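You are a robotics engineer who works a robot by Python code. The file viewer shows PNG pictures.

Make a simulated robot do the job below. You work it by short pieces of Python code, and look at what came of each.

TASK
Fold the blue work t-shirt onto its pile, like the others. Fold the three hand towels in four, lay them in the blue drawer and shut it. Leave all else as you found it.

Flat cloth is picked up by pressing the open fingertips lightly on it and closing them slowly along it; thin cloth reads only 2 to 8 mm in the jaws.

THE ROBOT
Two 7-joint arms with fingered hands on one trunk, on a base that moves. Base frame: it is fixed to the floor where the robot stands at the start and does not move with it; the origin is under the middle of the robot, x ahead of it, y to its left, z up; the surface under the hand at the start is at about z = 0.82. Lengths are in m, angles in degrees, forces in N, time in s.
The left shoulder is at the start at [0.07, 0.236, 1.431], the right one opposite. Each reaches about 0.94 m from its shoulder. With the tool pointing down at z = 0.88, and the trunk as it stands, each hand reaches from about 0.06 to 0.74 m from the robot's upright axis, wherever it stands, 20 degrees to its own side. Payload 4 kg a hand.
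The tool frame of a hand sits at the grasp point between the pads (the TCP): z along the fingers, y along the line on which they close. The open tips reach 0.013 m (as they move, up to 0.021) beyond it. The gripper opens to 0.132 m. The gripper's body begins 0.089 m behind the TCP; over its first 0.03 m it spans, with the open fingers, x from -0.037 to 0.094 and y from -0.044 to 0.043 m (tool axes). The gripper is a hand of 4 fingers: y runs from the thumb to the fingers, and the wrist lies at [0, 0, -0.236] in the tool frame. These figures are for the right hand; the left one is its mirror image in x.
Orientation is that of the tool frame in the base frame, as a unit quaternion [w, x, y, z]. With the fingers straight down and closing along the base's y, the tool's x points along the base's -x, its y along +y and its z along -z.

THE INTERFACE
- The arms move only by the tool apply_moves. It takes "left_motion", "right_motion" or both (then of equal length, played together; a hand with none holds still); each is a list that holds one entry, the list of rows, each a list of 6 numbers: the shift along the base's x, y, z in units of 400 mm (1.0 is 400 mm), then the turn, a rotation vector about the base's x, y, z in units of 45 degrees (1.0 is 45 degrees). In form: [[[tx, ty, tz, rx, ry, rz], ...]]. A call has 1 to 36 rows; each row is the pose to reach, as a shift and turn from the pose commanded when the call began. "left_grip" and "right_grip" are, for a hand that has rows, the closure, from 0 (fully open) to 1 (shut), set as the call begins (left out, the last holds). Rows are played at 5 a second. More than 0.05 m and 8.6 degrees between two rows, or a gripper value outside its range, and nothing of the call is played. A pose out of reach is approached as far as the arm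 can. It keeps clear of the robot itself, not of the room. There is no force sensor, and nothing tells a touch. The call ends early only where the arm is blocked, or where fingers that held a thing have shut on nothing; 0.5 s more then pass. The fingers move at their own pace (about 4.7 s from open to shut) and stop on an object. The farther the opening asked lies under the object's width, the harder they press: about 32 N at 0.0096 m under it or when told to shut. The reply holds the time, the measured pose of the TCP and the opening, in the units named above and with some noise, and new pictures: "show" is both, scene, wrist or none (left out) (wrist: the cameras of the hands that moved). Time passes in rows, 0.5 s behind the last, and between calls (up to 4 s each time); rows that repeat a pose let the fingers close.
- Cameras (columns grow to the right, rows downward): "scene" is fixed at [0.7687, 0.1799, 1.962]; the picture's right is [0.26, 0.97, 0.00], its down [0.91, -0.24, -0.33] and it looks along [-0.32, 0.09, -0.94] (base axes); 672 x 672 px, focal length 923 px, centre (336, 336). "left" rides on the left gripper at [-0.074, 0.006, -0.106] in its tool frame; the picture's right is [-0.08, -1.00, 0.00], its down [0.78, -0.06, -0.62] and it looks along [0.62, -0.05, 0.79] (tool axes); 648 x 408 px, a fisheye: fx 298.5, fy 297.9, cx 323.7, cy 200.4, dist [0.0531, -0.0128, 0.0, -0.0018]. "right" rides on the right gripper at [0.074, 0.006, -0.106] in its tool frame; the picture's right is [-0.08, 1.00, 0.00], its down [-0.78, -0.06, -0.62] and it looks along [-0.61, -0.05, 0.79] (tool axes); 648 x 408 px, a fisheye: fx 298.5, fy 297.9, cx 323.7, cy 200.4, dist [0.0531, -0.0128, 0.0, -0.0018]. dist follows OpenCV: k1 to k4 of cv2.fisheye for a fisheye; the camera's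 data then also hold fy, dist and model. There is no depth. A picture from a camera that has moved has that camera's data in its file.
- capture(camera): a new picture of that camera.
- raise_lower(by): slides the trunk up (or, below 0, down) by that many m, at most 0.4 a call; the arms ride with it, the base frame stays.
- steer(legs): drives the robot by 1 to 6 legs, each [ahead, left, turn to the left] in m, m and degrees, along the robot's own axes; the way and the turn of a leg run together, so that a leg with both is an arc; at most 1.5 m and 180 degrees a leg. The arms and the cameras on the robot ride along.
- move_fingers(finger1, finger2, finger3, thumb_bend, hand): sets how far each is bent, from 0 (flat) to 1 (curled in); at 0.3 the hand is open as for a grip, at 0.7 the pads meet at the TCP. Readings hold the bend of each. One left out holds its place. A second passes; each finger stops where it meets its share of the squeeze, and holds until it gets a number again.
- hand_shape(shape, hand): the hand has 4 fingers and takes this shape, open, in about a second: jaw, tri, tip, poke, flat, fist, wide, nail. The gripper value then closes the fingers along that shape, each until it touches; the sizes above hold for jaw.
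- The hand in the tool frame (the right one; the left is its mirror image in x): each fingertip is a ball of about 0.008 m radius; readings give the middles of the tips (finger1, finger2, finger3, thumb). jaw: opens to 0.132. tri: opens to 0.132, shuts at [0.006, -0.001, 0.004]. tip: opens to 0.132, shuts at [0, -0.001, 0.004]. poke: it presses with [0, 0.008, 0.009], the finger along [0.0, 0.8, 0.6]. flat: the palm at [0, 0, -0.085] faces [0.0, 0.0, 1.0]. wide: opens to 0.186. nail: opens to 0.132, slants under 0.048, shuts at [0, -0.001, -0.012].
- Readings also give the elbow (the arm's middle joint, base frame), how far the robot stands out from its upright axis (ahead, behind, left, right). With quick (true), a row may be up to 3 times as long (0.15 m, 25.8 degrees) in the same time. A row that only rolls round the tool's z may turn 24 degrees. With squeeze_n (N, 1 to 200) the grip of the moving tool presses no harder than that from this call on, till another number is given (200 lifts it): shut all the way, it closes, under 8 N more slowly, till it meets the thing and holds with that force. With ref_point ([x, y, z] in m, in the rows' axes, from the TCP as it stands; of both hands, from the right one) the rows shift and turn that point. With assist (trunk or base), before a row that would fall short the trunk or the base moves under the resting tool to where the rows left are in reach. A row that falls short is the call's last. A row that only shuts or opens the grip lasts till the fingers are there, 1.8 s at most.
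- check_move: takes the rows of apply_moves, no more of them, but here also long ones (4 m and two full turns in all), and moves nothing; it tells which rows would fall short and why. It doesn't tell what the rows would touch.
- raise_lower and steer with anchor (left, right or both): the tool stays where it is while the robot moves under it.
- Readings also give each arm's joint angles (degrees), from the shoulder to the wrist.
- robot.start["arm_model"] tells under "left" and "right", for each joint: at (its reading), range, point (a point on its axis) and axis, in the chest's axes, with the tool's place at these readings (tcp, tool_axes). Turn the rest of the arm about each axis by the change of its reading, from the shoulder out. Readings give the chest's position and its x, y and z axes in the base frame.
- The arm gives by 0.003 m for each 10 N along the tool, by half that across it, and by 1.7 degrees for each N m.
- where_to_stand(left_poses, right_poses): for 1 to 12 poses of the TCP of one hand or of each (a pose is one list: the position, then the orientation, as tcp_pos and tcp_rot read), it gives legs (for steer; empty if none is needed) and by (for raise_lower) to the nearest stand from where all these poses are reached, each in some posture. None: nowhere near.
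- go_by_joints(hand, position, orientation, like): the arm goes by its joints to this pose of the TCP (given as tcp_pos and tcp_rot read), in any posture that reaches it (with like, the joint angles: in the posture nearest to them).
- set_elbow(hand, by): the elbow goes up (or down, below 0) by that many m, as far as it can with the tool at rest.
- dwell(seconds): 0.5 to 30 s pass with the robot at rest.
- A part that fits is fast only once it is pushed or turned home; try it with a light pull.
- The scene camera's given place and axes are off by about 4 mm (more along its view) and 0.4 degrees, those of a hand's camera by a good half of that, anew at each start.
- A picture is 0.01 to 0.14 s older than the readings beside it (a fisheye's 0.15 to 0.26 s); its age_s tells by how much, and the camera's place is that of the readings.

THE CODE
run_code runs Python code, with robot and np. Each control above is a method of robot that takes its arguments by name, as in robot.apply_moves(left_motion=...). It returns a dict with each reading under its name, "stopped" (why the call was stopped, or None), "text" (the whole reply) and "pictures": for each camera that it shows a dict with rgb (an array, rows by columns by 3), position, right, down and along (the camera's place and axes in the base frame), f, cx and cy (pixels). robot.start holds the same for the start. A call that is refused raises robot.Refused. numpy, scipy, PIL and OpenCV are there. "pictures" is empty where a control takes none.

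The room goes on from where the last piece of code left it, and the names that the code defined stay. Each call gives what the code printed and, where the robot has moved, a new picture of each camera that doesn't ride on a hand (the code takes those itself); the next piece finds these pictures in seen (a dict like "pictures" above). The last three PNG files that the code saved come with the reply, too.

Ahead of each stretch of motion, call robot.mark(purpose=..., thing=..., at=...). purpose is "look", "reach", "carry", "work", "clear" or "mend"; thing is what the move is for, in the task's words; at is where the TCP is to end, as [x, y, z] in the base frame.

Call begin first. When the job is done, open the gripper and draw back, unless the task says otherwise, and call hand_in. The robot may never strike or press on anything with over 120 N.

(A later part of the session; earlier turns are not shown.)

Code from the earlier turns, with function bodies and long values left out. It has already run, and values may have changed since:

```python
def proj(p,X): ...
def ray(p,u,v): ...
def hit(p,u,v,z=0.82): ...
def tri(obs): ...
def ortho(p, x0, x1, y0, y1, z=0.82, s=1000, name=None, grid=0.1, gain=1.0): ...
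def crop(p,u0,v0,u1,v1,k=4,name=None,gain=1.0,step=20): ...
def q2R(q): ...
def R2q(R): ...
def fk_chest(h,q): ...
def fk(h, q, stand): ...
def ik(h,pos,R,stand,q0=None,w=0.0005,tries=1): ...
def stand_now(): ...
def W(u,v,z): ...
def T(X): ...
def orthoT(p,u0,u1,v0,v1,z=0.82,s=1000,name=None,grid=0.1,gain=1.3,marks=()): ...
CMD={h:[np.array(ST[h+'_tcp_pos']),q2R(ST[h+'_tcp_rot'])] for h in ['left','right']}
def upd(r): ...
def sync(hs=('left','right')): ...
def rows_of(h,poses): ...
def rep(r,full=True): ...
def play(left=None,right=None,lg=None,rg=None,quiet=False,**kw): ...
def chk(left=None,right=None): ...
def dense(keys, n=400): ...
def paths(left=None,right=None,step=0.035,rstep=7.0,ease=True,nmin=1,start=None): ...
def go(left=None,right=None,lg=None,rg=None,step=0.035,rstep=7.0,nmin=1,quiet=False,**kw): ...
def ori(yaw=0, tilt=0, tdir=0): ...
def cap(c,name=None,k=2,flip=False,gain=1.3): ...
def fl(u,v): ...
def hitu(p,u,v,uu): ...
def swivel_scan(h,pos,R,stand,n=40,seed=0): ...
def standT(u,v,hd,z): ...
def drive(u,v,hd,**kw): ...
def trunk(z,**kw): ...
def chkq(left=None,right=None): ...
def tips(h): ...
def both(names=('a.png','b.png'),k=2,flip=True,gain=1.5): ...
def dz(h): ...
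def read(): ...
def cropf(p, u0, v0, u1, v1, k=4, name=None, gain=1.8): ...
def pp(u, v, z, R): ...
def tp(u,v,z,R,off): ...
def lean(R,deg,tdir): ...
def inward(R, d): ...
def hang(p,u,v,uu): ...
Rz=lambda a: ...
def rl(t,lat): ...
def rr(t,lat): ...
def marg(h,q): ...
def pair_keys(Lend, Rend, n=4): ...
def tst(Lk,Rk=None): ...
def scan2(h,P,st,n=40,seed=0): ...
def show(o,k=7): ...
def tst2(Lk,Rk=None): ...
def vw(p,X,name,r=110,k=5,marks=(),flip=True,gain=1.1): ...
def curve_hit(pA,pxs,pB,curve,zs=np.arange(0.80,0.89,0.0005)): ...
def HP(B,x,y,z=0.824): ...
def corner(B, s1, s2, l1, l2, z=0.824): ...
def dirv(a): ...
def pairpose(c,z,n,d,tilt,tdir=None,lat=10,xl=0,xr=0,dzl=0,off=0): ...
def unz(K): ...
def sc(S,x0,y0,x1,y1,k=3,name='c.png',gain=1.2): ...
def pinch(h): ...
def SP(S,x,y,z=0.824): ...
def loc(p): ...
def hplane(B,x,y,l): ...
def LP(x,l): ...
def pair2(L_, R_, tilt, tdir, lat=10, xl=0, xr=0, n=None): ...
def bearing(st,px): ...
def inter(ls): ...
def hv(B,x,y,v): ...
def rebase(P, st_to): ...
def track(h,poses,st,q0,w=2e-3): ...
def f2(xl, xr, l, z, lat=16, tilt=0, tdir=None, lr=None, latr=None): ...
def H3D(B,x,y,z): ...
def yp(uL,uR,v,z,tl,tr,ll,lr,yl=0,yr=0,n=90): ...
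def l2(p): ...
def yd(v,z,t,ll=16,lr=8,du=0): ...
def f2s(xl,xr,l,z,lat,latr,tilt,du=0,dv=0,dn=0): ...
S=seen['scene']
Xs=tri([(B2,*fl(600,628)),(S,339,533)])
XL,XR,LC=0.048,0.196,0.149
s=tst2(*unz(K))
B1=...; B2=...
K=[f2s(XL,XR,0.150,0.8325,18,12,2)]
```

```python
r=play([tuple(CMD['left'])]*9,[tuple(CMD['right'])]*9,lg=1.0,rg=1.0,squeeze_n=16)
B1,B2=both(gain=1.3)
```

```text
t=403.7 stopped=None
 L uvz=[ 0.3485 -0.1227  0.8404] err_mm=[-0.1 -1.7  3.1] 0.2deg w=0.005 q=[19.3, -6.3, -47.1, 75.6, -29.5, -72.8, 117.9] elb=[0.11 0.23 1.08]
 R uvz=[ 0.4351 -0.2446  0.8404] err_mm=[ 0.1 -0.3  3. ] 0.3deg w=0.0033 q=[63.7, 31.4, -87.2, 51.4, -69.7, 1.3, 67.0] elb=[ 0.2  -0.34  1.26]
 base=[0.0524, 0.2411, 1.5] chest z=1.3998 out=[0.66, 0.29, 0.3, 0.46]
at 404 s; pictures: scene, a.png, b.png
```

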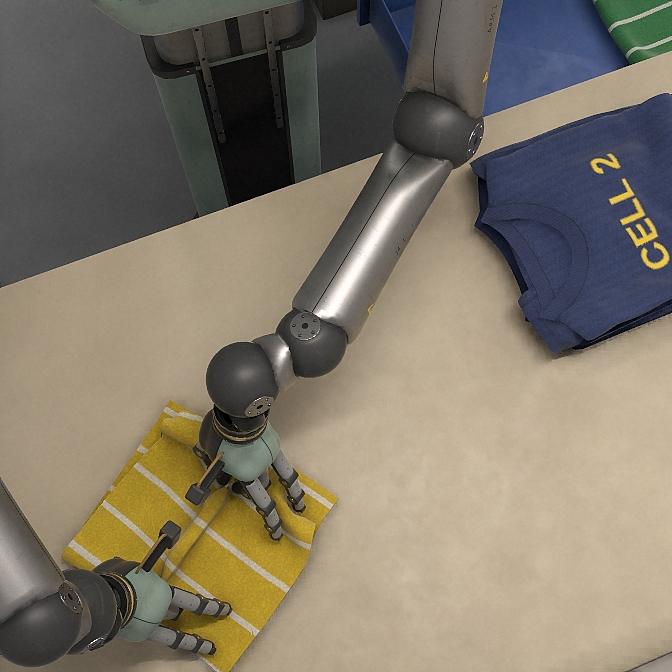

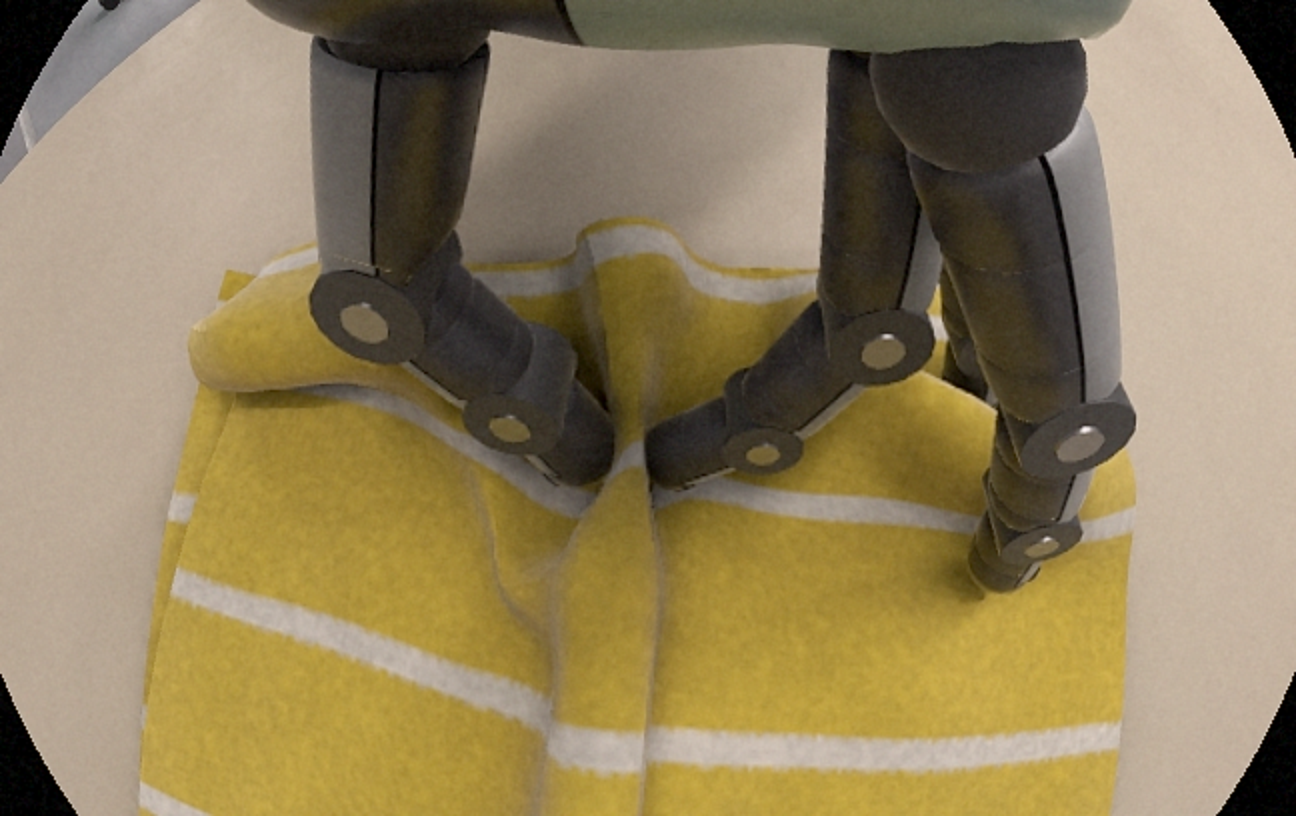

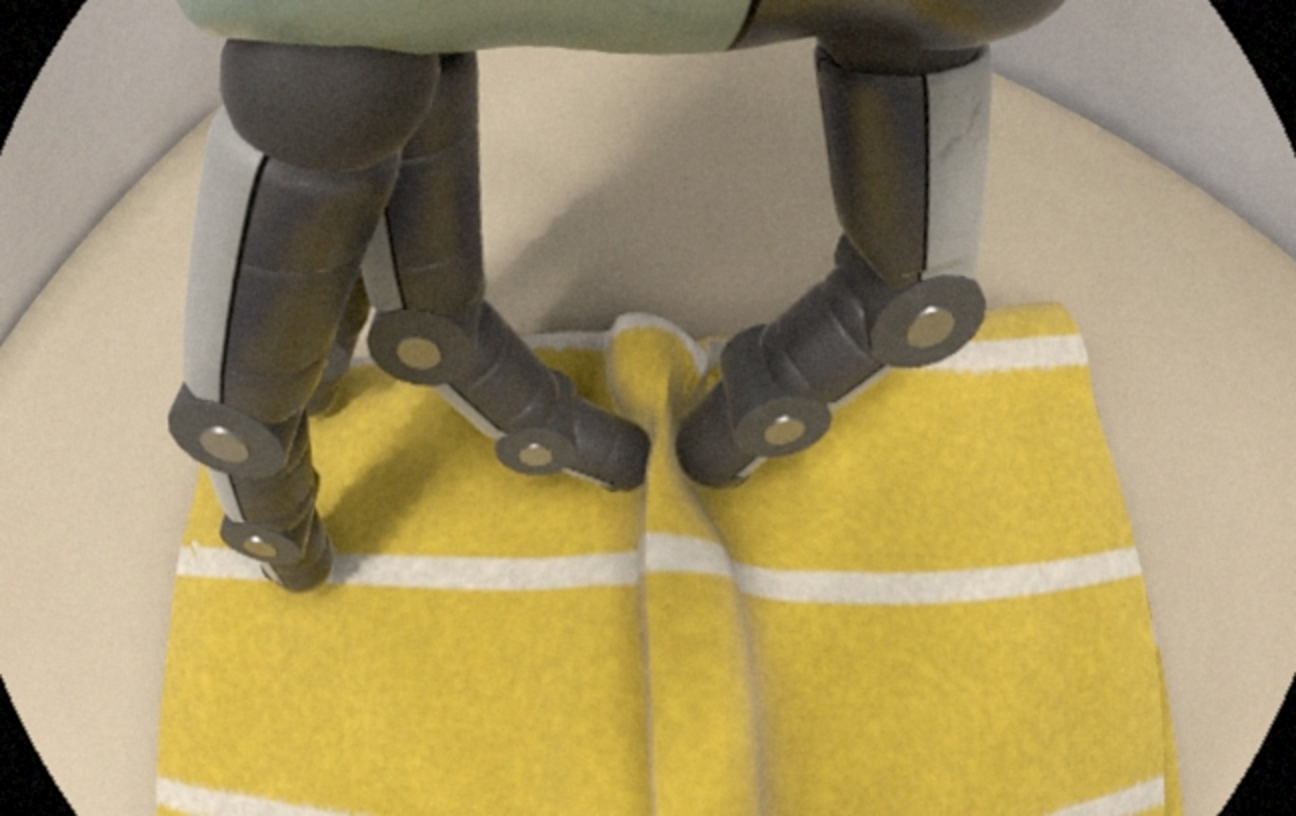

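```python
st=stand_now()
K=[f2s(XL,XR,0.150+dl,z,18,12,t,0,dv) for z,dl,t,dv in ((0.87,0.01,2,0),(0.92,0.045,5,0),(0.97,0.08,10,0.01),(1.0,0.085,16,0.07))]
for k in K:
    o=scan2('right',k[1],st,n=16); print(len(o),round(min(a[2][1] for a in o),3) if o else None,T(k[1][0]).round(3))
print(tst2(*unz(K)))
```

```text
14 -0.35 [ 0.443 -0.239  0.875]
14 -0.35 [ 0.472 -0.219  0.925]
12 -0.351 [ 0.5   -0.189  0.975]
13 -0.357 [ 0.504 -0.126  1.005]
left hand would fall short: row 5, 6, 7, 8 (row 5: the arm would meet the robot's body; short by 0.02 m and 1.0 degrees)
at 404 s; pictures: scene
```

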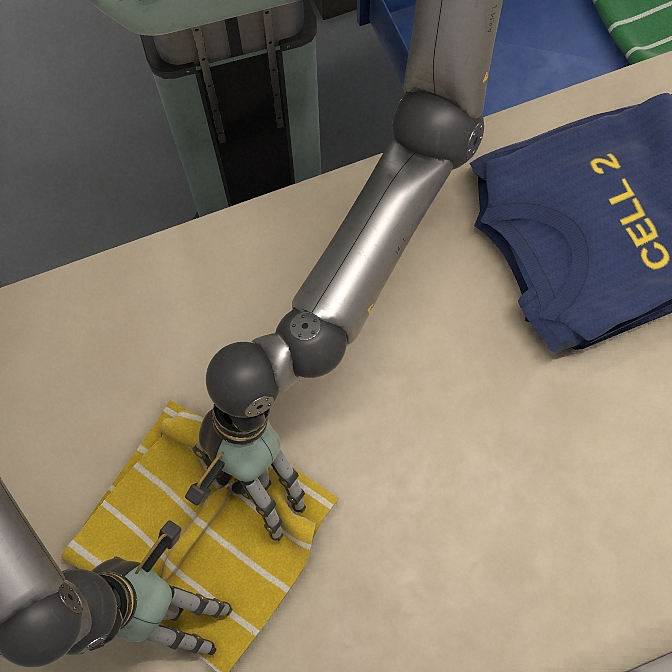

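```python
def mk(seq): return [f2s(XL,XR,0.150+dl,z,18,12,t,0,dv,dn) for z,dl,t,dv,dn in seq]
C={'a':((0.87,0.005,2,0.005,0),(0.92,0.025,4,0.03,-2),(0.97,0.04,8,0.07,-5),(1.0,0.045,14,0.13,-10)),
   'b':((0.87,0.005,2,0.0,0),(0.92,0.03,4,0.01,0),(0.97,0.05,8,0.04,0),(1.0,0.055,14,0.11,-5)),
   'c':((0.87,0.0,2,0.01,0),(0.92,0.01,4,0.05,0),(0.97,0.02,8,0.10,-5),(1.0,0.03,14,0.16,-10))}
for nm,seq in C.items():
    K=mk(seq); print(nm,[round(min(a[2][1] for a in scan2('right',k[1],st,n=12)),3) for k in K]); print(tst2(*unz(K)))
```

```text
a [np.float64(-0.353), np.float64(-0.36), np.float64(-0.367), np.float64(-0.373)]
left hand would fall short: row 4, 5, 6, 7, 8, 9 (row 4: the arm would meet the robot's body; short by 0.005 m and 0.0 degrees)
b [np.float64(-0.355), np.float64(-0.358), np.float64(-0.361), np.float64(-0.366)]
left hand would fall short: row 5, 6, 7, 8, 9 (row 5: the arm would meet the robot's body; short by 0.028 m and 2.0 degrees)
c [np.float64(-0.357), np.float64(-0.362), np.float64(-0.371), np.float64(-0.364)]
left hand would fall short: row 4, 5, 6, 7, 8, 9 (row 4: the arm would meet the robot's body; short by 0.021 m and 1.0 degrees)
at 404 s; pictures: scene
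```

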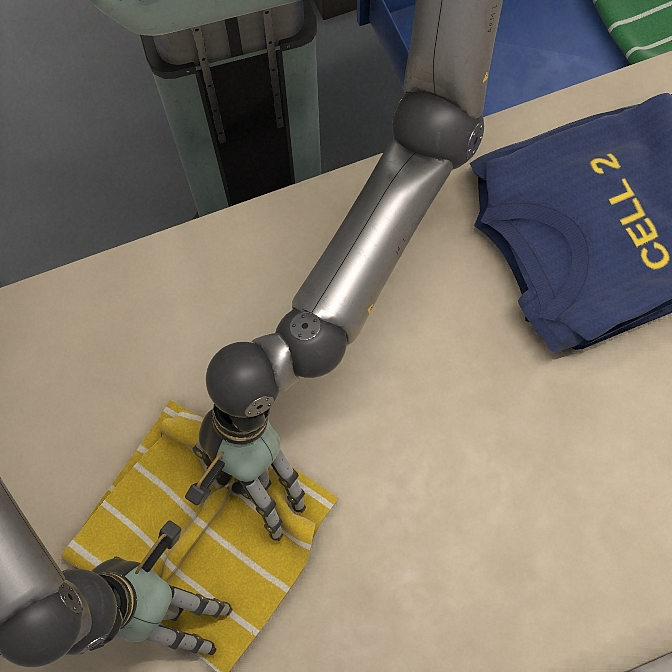

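```python
def mk(seq,ll=18,lr=12): return [f2s(XL,XR,0.150+dl,z,ll,lr,t,0,dv,dn) for z,dl,t,dv,dn in seq]
C={'vert':((0.87,0,2,0,0),(0.92,0,2,0,0),(0.97,0,2,0,0)),
   'tilt':((0.87,0.005,5,0.005,0),(0.92,0.03,14,0.02,0),(0.97,0.05,22,0.05,0),(1.0,0.055,28,0.11,-5)),
   'left':((0.87,0.0,2,0.02,0),(0.91,0.0,6,0.07,0),(0.96,0.0,12,0.16,0),(1.0,0.0,20,0.2,-10))}
for nm,seq in C.items():
    for ll,lr in ((18,12),(24,12)):
        K=mk(seq,ll,lr); print(nm,ll,lr,tst(*unz(K)))
K=mk(C['left']); print('left only',tst(unz(K)[0],None))
```

```text
vert 18 12 left hand would fall short: row 4, 5 (row 4: joint 5, 7 at its end (1 is at the shoulder); short by 0.024 m and 0.0 degrees; another posture of the arm reaches the last pose; with assist the robot looks for a place from which the rows are in reach)
vert 24 12 left hand would fall short: row 5 (row 5: the arm would meet the robot's body; short by 0.017 m and 0.0 degrees; another posture of the arm reaches the last pose; with assist the robot looks for a place from which the rows are in reach)
tilt 18 12 every row is in reach
tilt 24 12 every row is in reach
left 18 12 every row is in reach
left 24 12 left hand would fall short: row 9 (row 9: the arm would meet the robot's body; short by 0.007 m and 2.0 degrees; another posture of the arm reaches the last pose; with assist the robot looks for a place from which the rows are in reach)
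left only every row is in reach
at 404 s; pictures: scene
```

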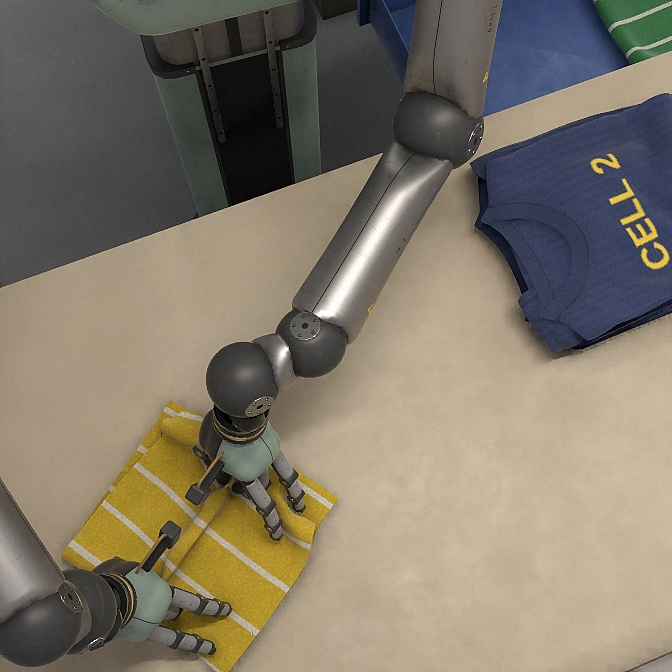

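```python
seq=((0.87,0.005,5,0.005,0),(0.92,0.035,14,0.025,0),(0.97,0.06,22,0.065,0),(1.0,0.07,26,0.12,-5))
K=mk(seq); ev_=[round(min(a[2][1] for a in scan2('right',k[1],st,n=12)),3) for k in K]; s=tst2(*unz(K)); print(ev_,s)
if 'every' in s and min(ev_)>-0.385:
    robot.mark(purpose='work',thing='yellow hand towel',at=[float(x) for x in K[-1][0][0]])
    r=go(*unz(K),step=0.025)
    B1,B2=both(gain=1.3)
```

```text
[np.float64(-0.369), np.float64(-0.391), np.float64(-0.401), np.float64(-0.389)] every row is in reach
at 404 s; pictures: scene
```

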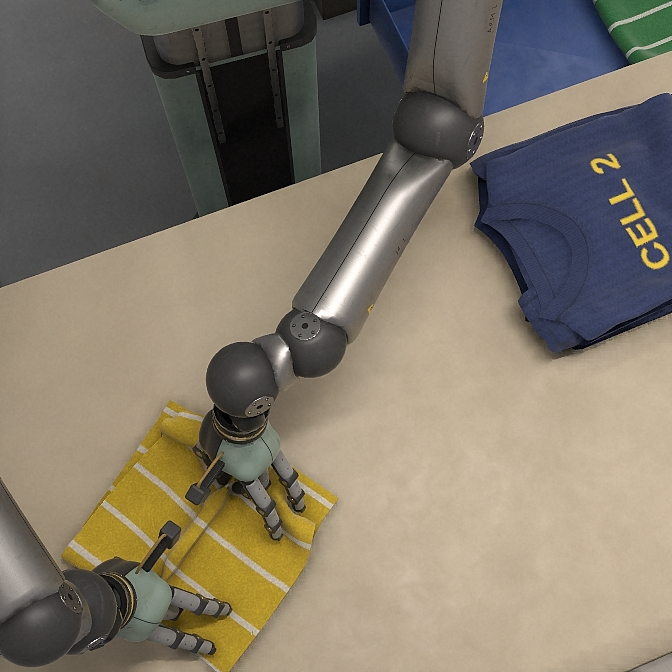

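```python
seqL=((0.87,0.005,5,0.005,0),(0.92,0.035,13,0.025,0),(0.97,0.06,21,0.065,0),(1.0,0.07,26,0.12,-5))
seqR=((0.87,0.005,3,0.005,0),(0.92,0.035,6,0.025,0),(0.97,0.06,12,0.065,0),(1.0,0.07,19,0.12,-5))
Lk=unz(mk(seqL))[0]; Rk=unz(mk(seqR))[1]
ev_=[round(min(a[2][1] for a in scan2('right',k,st,n=12)),3) for k in Rk]; s=tst2(Lk,Rk); print(ev_,s)
if 'every' in s and min(ev_)>-0.385:
    robot.mark(purpose='work',thing='yellow hand towel',at=[float(x) for x in Lk[-1][0]])
    r=go(Lk,Rk,step=0.025)
    B1,B2=both(gain=1.3)
```

```text
[np.float64(-0.359), np.float64(-0.357), np.float64(-0.36), np.float64(-0.362)] every row is in reach
t=407.2 stopped=None
 L uvz=[0.4084 0.041  1.0043] err_mm=[-1.4 -0.7  0. ] 0.1deg w=0.0043 q=[14.4, 5.5, -34.5, 113.0, -40.7, -97.3, 106.3] elb=[0.09 0.31 1.07]
 R uvz=[ 0.485  -0.0901  1.0047] err_mm=[-0.5 -1.6  0.1] 0.2deg w=0.0023 q=[73.4, 36.6, -82.2, 86.3, -65.5, -5.0, 97.8] elb=[ 0.21 -0.37  1.32]
 base=[0.0524, 0.2411, 1.5] chest z=1.3998 out=[0.7, 0.29, 0.32, 0.49]
at 408 s; pictures: scene, a.png, b.png
```

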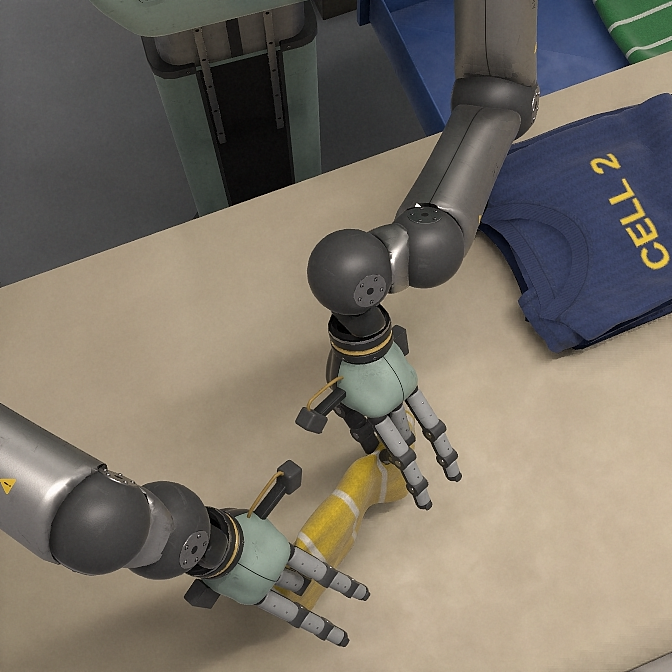

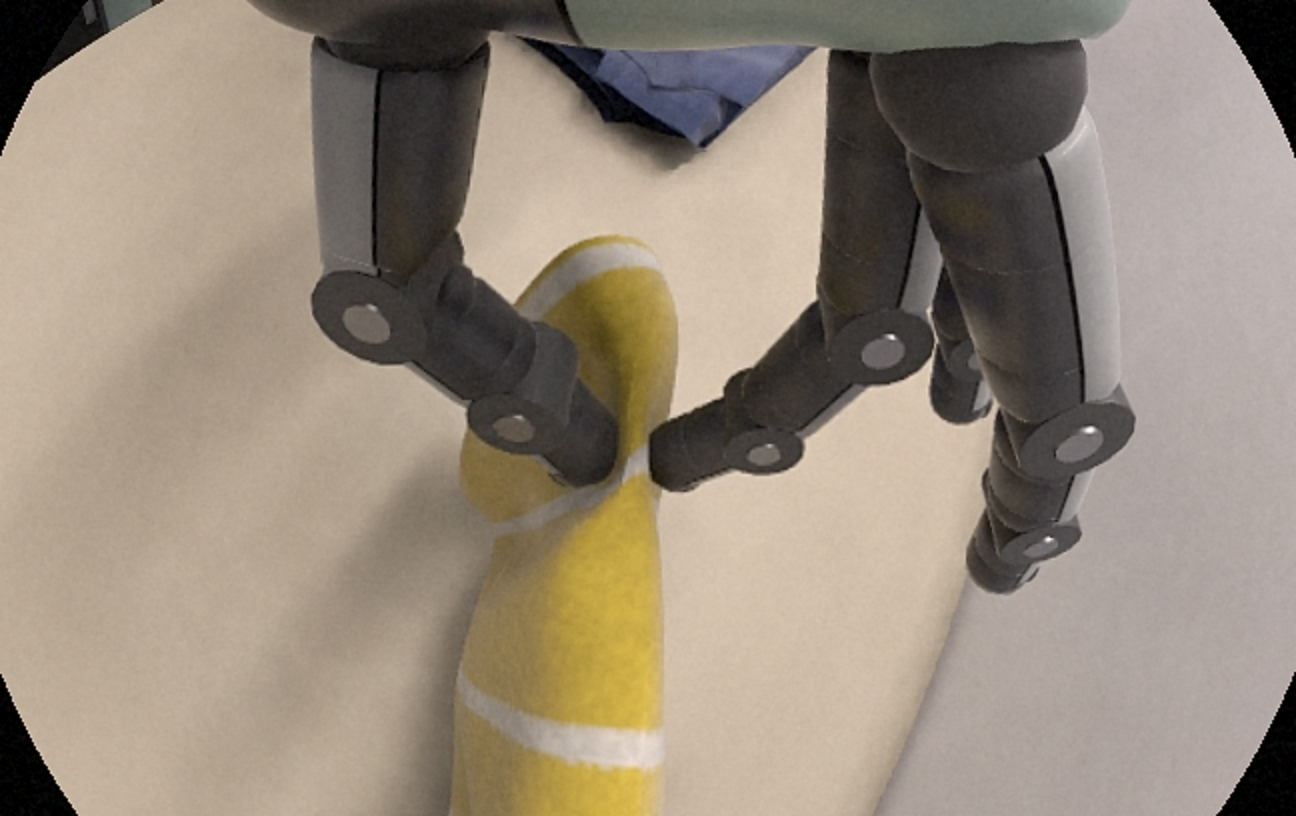

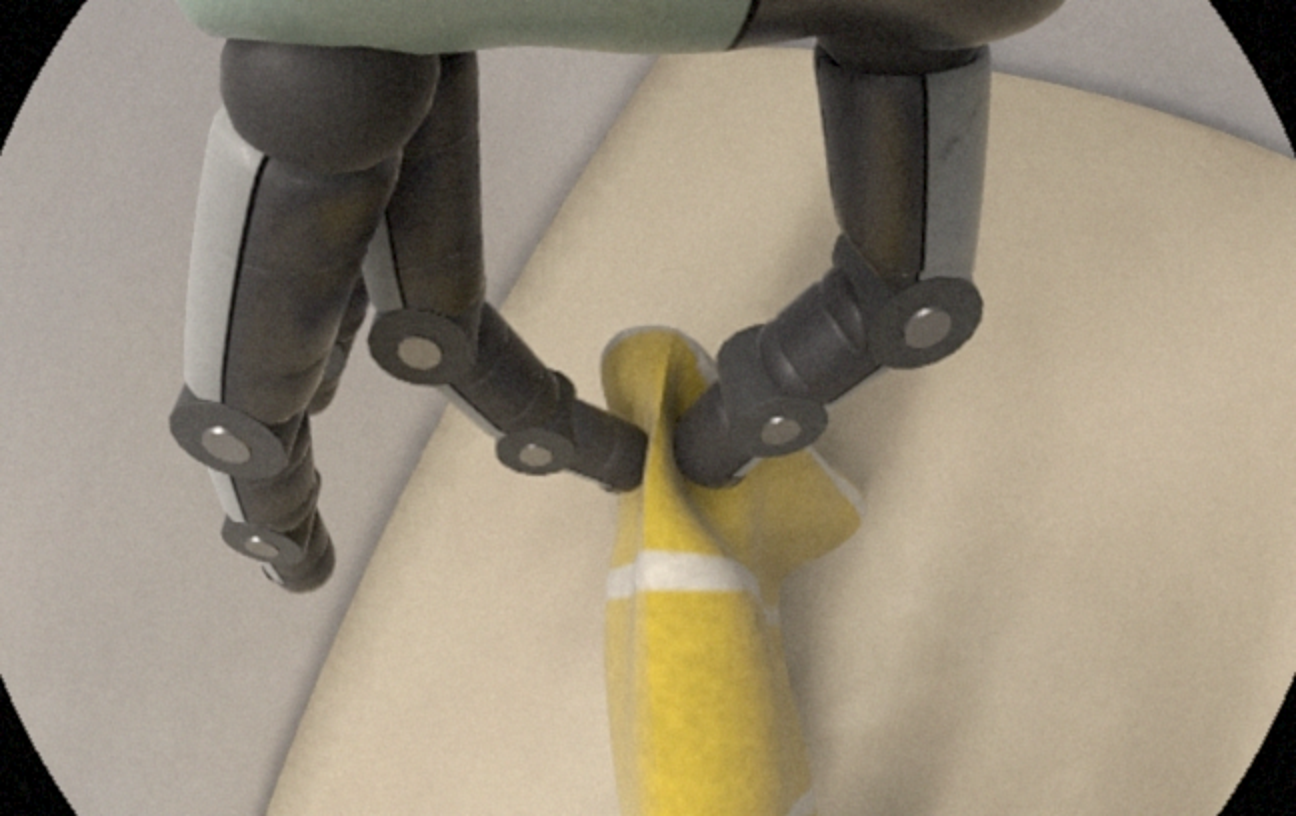

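```python
stD=(-0.26,0.245,80)
P=yd(0.90,1.06,40); Lk=[rebase(P[0],stD)]; Rk=[rebase(P[1],stD)]
print(T(Lk[0][0]),T(Rk[0][0]),tst2(Lk,Rk))
o=paths(Lk,Rk)
print([round(min(a[2][1] for a in scan2('right',k,st,n=10)),3) for k in o['right'][::2]+[o['right'][-1]]])
sD=standT(*stD,1.335)
for v,z,t in ((0.975,0.885,52),(0.80,0.825,42),(0.65,0.79,37),(0.565,0.74,33),(0.54,0.745,33),(0.53,0.85,33)):
    P=yd(v,z,t)
    for h,p in zip(('left','right'),P):
        o=scan2(h,p,sD,n=12); b=max(o,key=lambda a:a[0]) if o else None
        print(v,h,len(o),(round(b[0]),b[1].round(0),b[2].round(2)) if b else None)
```

```text
[0.536946   0.12673816 1.06351511] [ 0.54945801 -0.02181019  1.06395432] every row is in reach
[np.float64(-0.356), np.float64(-0.353), np.float64(-0.329), np.float64(-0.328)]
0.975 left 12 (54, array([ 34.,  31., -60.,  86.,   2., -42.,  69.]), array([-0.6 ,  0.56,  1.09]))
0.975 right 11 (44, array([ 66.,  21., -97.,  72., -16., -32., 102.]), array([0.13, 0.55, 1.2 ]))
0.8 left 10 (38, array([ 15.,  35., -60., 106.,  13., -52.,  60.]), array([-0.64,  0.47,  1.05]))
0.8 right 10 (45, array([ 43.,  35., -80.,  99., -21., -49.,  93.]), array([0.19, 0.45, 1.12]))
0.65 left 10 (30, array([ 15.,  38., -87., 114.,  47., -56.,  50.]), array([-0.65,  0.46,  1.05]))
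0.65 right 10 (29, array([ 42.,  44., -99., 115.,  -4., -57.,  92.]), array([0.23, 0.41, 1.13]))
0.565 left 10 (34, array([ -5.,  32., -77., 110.,  50., -46.,  38.]), array([-0.64,  0.36,  1.03]))
0.565 right 9 (29, array([ 12.,  45., -80., 115.,  13., -55.,  61.]), array([0.22, 0.29, 1.08]))
0.54 left 10 (32, array([-17.,  28., -67., 112.,  49., -41.,  28.]), array([-0.63,  0.29,  1.03]))
0.54 right 9 (26, array([ 13.,  47., -87., 118.,  22., -55.,  58.]), array([0.23, 0.29, 1.08]))
0.53 left 10 (13, array([-20.,  25., -70., 131.,  71., -46.,  -1.]), array([-0.62,  0.27,  1.03]))
0.53 right 9 (7, array([ -2.,  49., -70., 137.,  30., -67.,  36.]), array([0.22, 0.23, 1.08]))
at 408 s; pictures: scene
```

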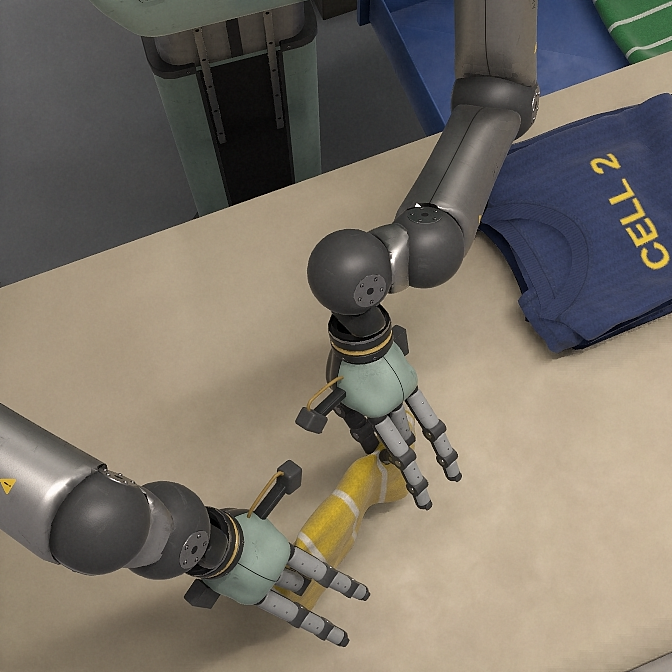

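```python
robot.mark(purpose='carry',thing='yellow hand towel',at=[float(x) for x in yd(0.565,0.74,33)[0][0]])
r=go(Lk,Rk,step=0.03,rstep=6)
B1,B2=both(gain=1.3)
S=cap('scene'); 
print(proj(S,W(0.54,0.05,1.0)))
```

```text
t=410.2 stopped=None
 L uvz=[0.5359 0.1266 1.0632] err_mm=[-1.1 -0.1 -0.3] 0.3deg w=0.004 q=[21.1, 16.0, -18.2, 110.1, -53.9, -71.7, 83.8] elb=[0.14 0.38 1.1 ]
 R uvz=[ 0.5492 -0.0232  1.0641] err_mm=[-0.2 -1.4  0.1] 0.2deg w=0.0017 q=[72.1, 29.7, -79.1, 95.6, -58.6, -37.1, 126.3] elb=[ 0.23 -0.34  1.31]
 base=[0.0524, 0.2411, 1.5] chest z=1.3998 out=[0.75, 0.29, 0.39, 0.45]
[428.25116847 561.44030598]
at 411 s; pictures: scene, a.png, b.png
```

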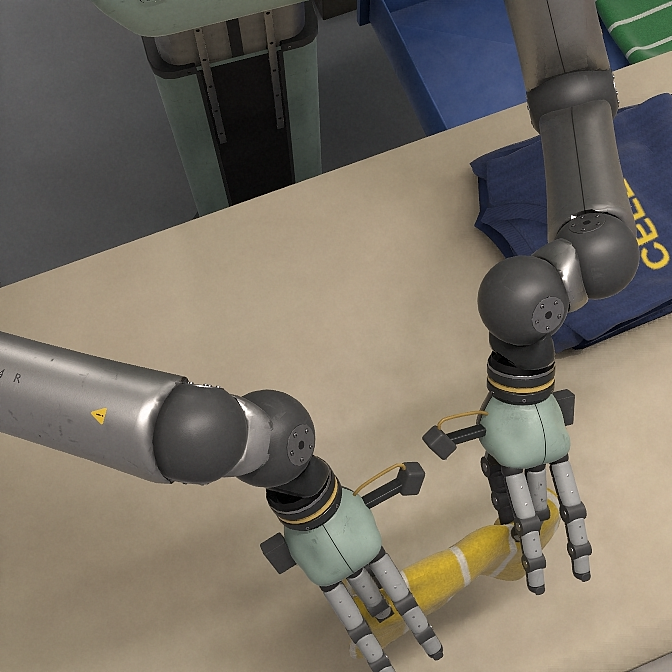

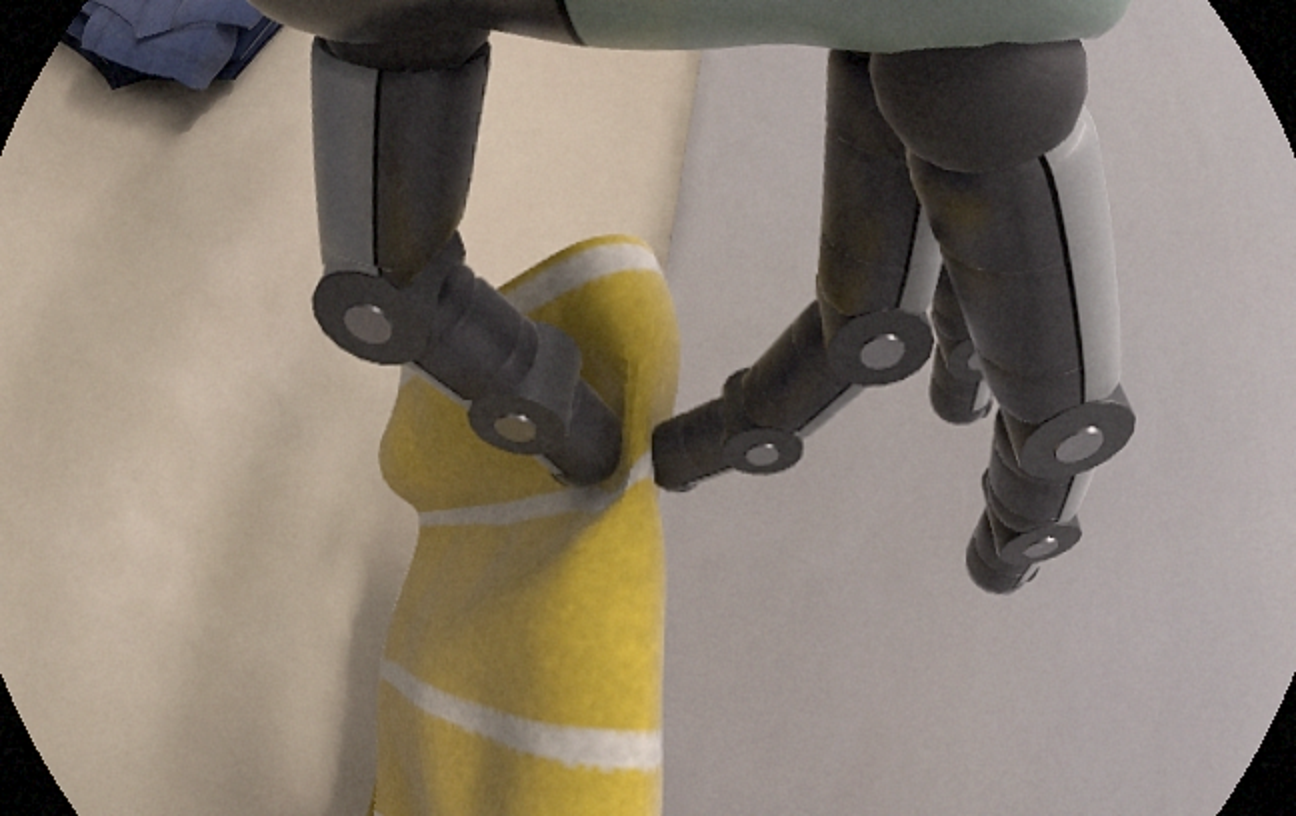

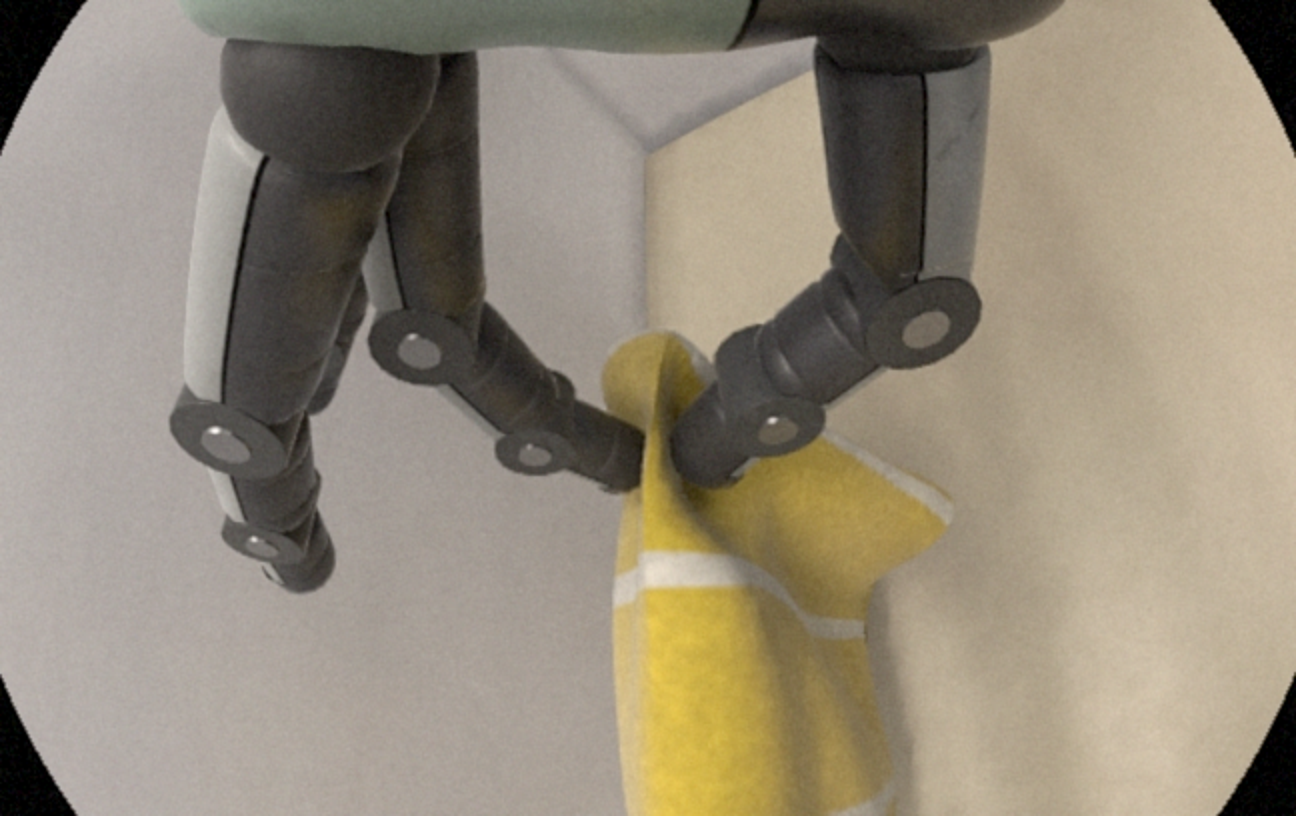

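```python
r=drive(*stD)
B1,B2=both(gain=1.3)
```

```text
t=415.4 stopped=None
 L uvz=[-0.2422  0.8964  1.0632] err_mm=[0. 0. 0.] 0.0deg w=0.004 q=[21.1, 16.0, -18.2, 110.1, -53.9, -71.6, 83.7] elb=[-0.53  0.53  1.1 ]
 R uvz=[-0.0915  0.8948  1.0638] err_mm=[0. 0. 0.] 0.0deg w=0.0017 q=[72.1, 29.7, -79.1, 95.7, -58.6, -37.2, 126.4] elb=[0.19 0.54 1.31]
 base=[-0.1111, 0.3985, 85.9] chest z=1.3995 out=[0.75, 0.29, 0.39, 0.46]
 leg [-1.50e-02  2.48e-01  8.53e+01] stand uv [-0.256  0.25   0.   ] 79.1
at 416 s; pictures: scene, a.png, b.png
```

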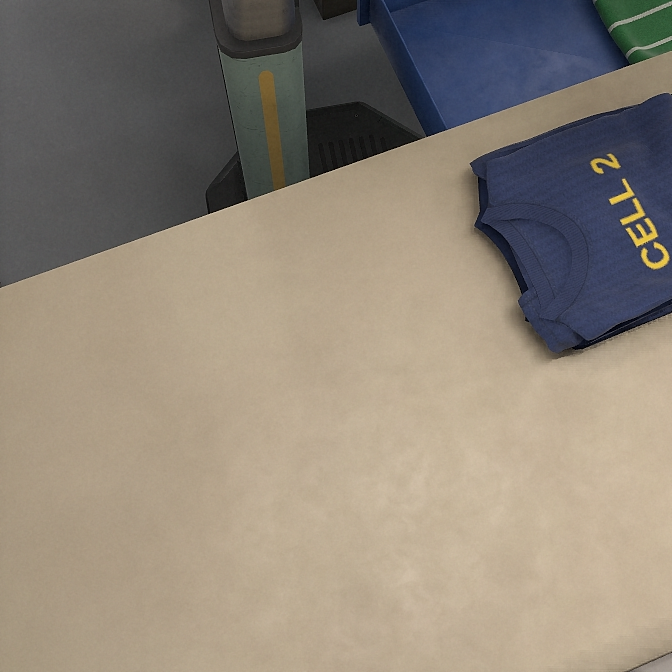

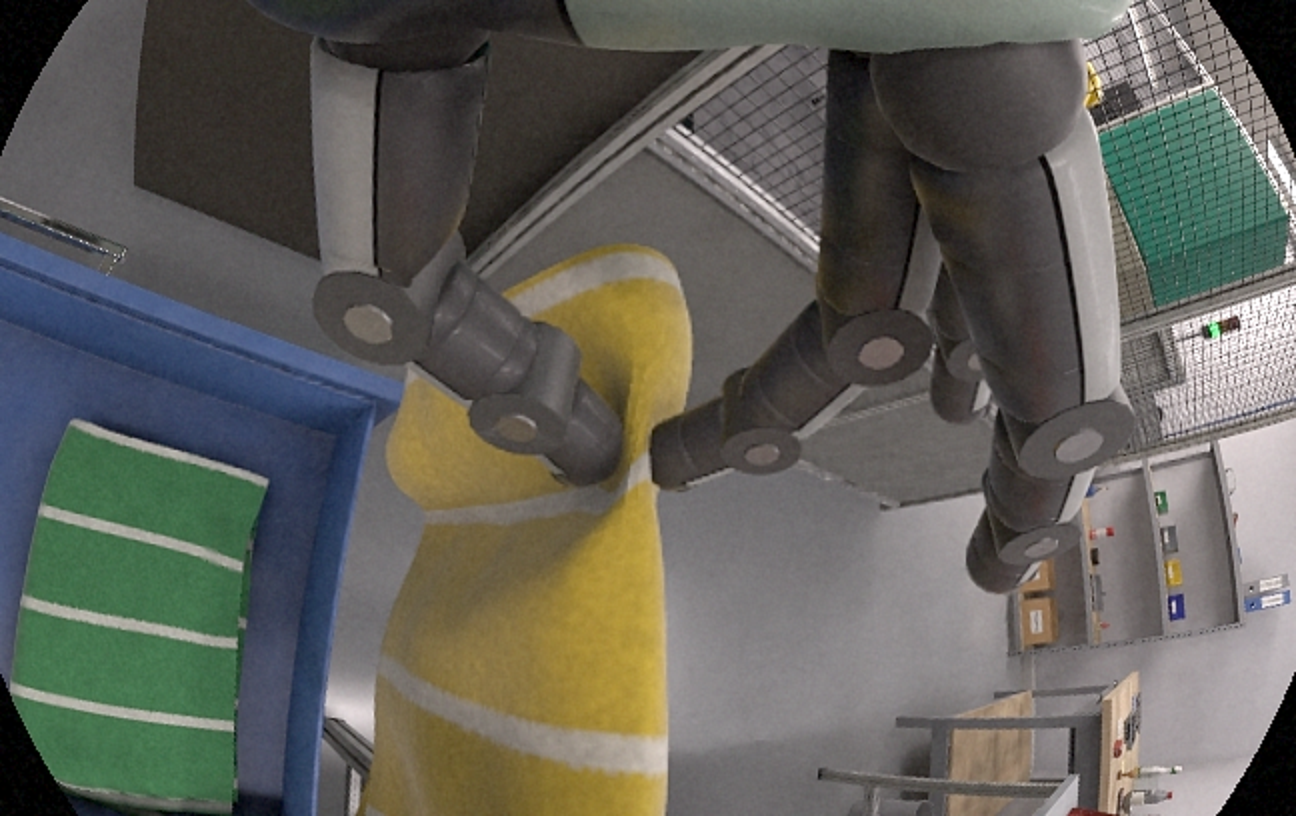

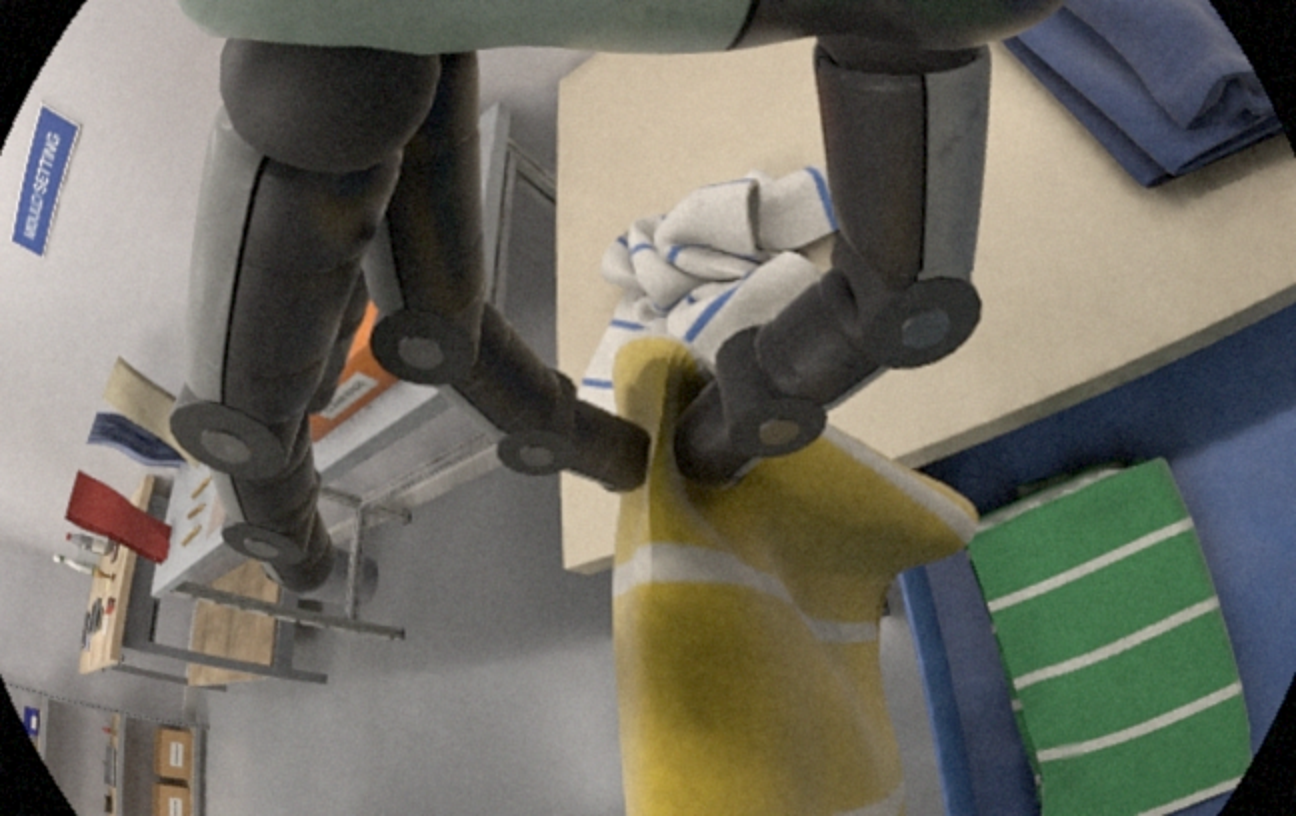

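```python
print('green L cam',H3D(B1,75,420,0.715),H3D(B1,268,481,0.71),H3D(B1,232,810,0.705))
print('green R cam',H3D(B2,1163,459,0.715),H3D(B2,1250,770,0.715),H3D(B2,1040,790,0.705))
print('rim L',H3D(B1,374,402,0.777),H3D(B1,325,718,0.777),'rim R',H3D(B2,902,580,0.777),H3D(B2,945,810,0.777))
print('front top inner L',H3D(B1,100,300,0.788),H3D(B1,300,375,0.788))
print('table edge R',H3D(B2,930,448,0.82),H3D(B2,1290,288,0.82),H3D(B2,565,566,0.82))
S=seen['scene']; print('scene green near edge',SP(S,627,62,0.70),SP(S,595,2,0.70))
Bw=B2
vw(B2,(0.15,1.0,0.83),'c.png',r=90,k=6)
```

```text
green L cam [-0.276  0.71   0.715] [-0.276  0.853  0.71 ] [-0.043  0.859  0.705]
green R cam [-0.05   0.708  0.715] [-0.268  0.711  0.715] [-0.237  0.853  0.705]
rim L [-0.333  0.903  0.777] [-0.131  0.905  0.777] rim R [-0.079  0.904  0.777] [-0.224  0.906  0.777]
front top inner L [-0.334  0.716  0.788] [-0.331  0.85   0.788]
table edge R [-0.018  0.859  0.82 ] [-0.017  0.612  0.82 ] [-0.013  1.145  0.82 ]
scene green near edge [-0.08309012  0.69069296] [-0.20732897  0.69646117]
at 416 s; pictures: c.png
```

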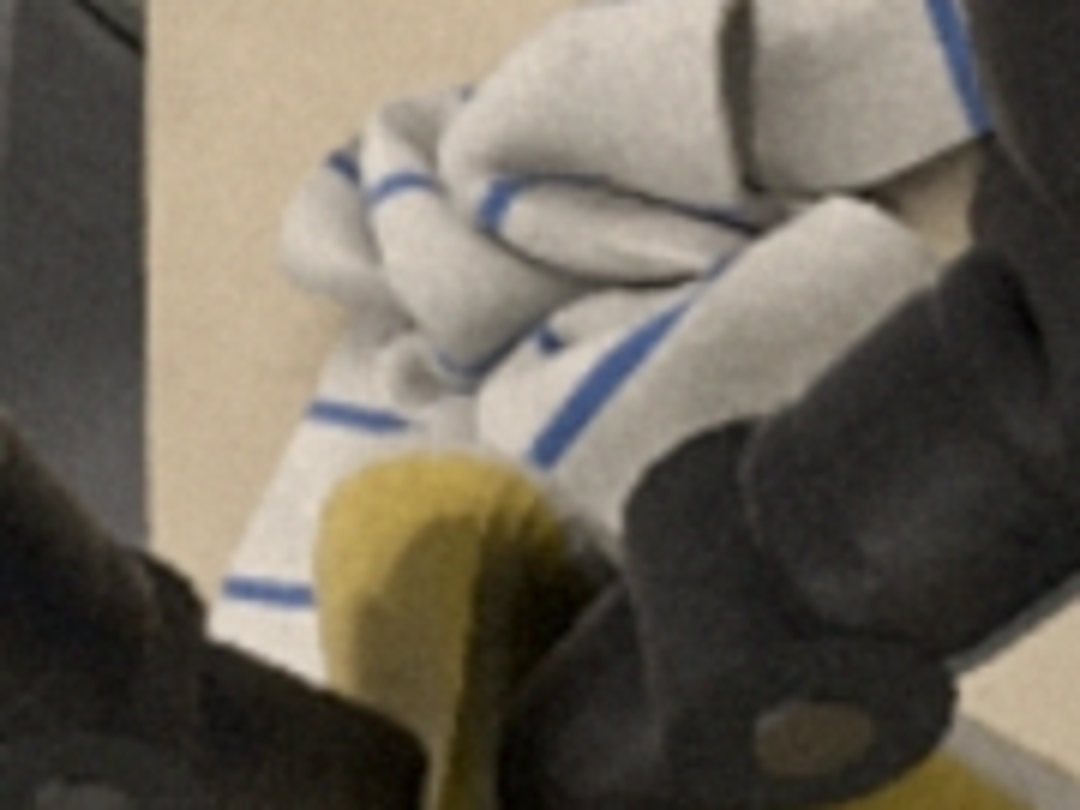

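```python
trunk(1.335)
def y2(v,z,t): return yd(v,z,t,17,7,0.012)
K=[y2(0.955,0.94,50),y2(0.985,0.885,52),y2(0.935,0.845,46),y2(0.86,0.83,43),y2(0.79,0.828,42)]
K2=[y2(0.70,0.815,40),y2(0.63,0.785,37),y2(0.585,0.752,34),y2(0.565,0.741,33)]
s=tst2(*unz(K+K2)); print(s)
if 'every' in s:
    r=go(*unz(K),step=0.025)
    B1,B2=both(gain=1.4)
```

```text
t=417.7 stopped=None
 L uvz=[-0.243   0.8966  0.9999] err_mm=[0. 0. 0.] 0.0deg w=0.004 q=[21.3, 16.0, -18.1, 110.2, -54.4, -71.7, 84.1] elb=[-0.53  0.53  1.03]
 R uvz=[-0.0922  0.8946  0.9996] err_mm=[0. 0. 0.] 0.0deg w=0.0017 q=[72.1, 29.8, -79.1, 95.7, -58.5, -37.1, 126.4] elb=[0.19 0.54 1.24]
 base=[-0.1111, 0.3986, 85.9] chest z=1.3351 out=[0.75, 0.29, 0.39, 0.46]
every row is in reach
t=421.5 stopped=None
 L uvz=[-0.2477  0.7863  0.8306] err_mm=[-0.3 -0.4 -0.8] 0.4deg w=0.004 q=[13.7, 36.4, -63.0, 109.0, 20.0, -52.9, 57.2] elb=[-0.64  0.48  1.05]
 R uvz=[-0.098   0.7869  0.8317] err_mm=[ 0.4  0.1 -0.2] 0.3deg w=0.0017 q=[56.2, 36.4, -97.3, 102.8, -19.1, -49.0, 105.5] elb=[0.21 0.48 1.17]
 base=[-0.1111, 0.3985, 85.9] chest z=1.3356 out=[0.64, 0.29, 0.5, 0.49]
at 422 s; pictures: scene, a.png, b.png
```

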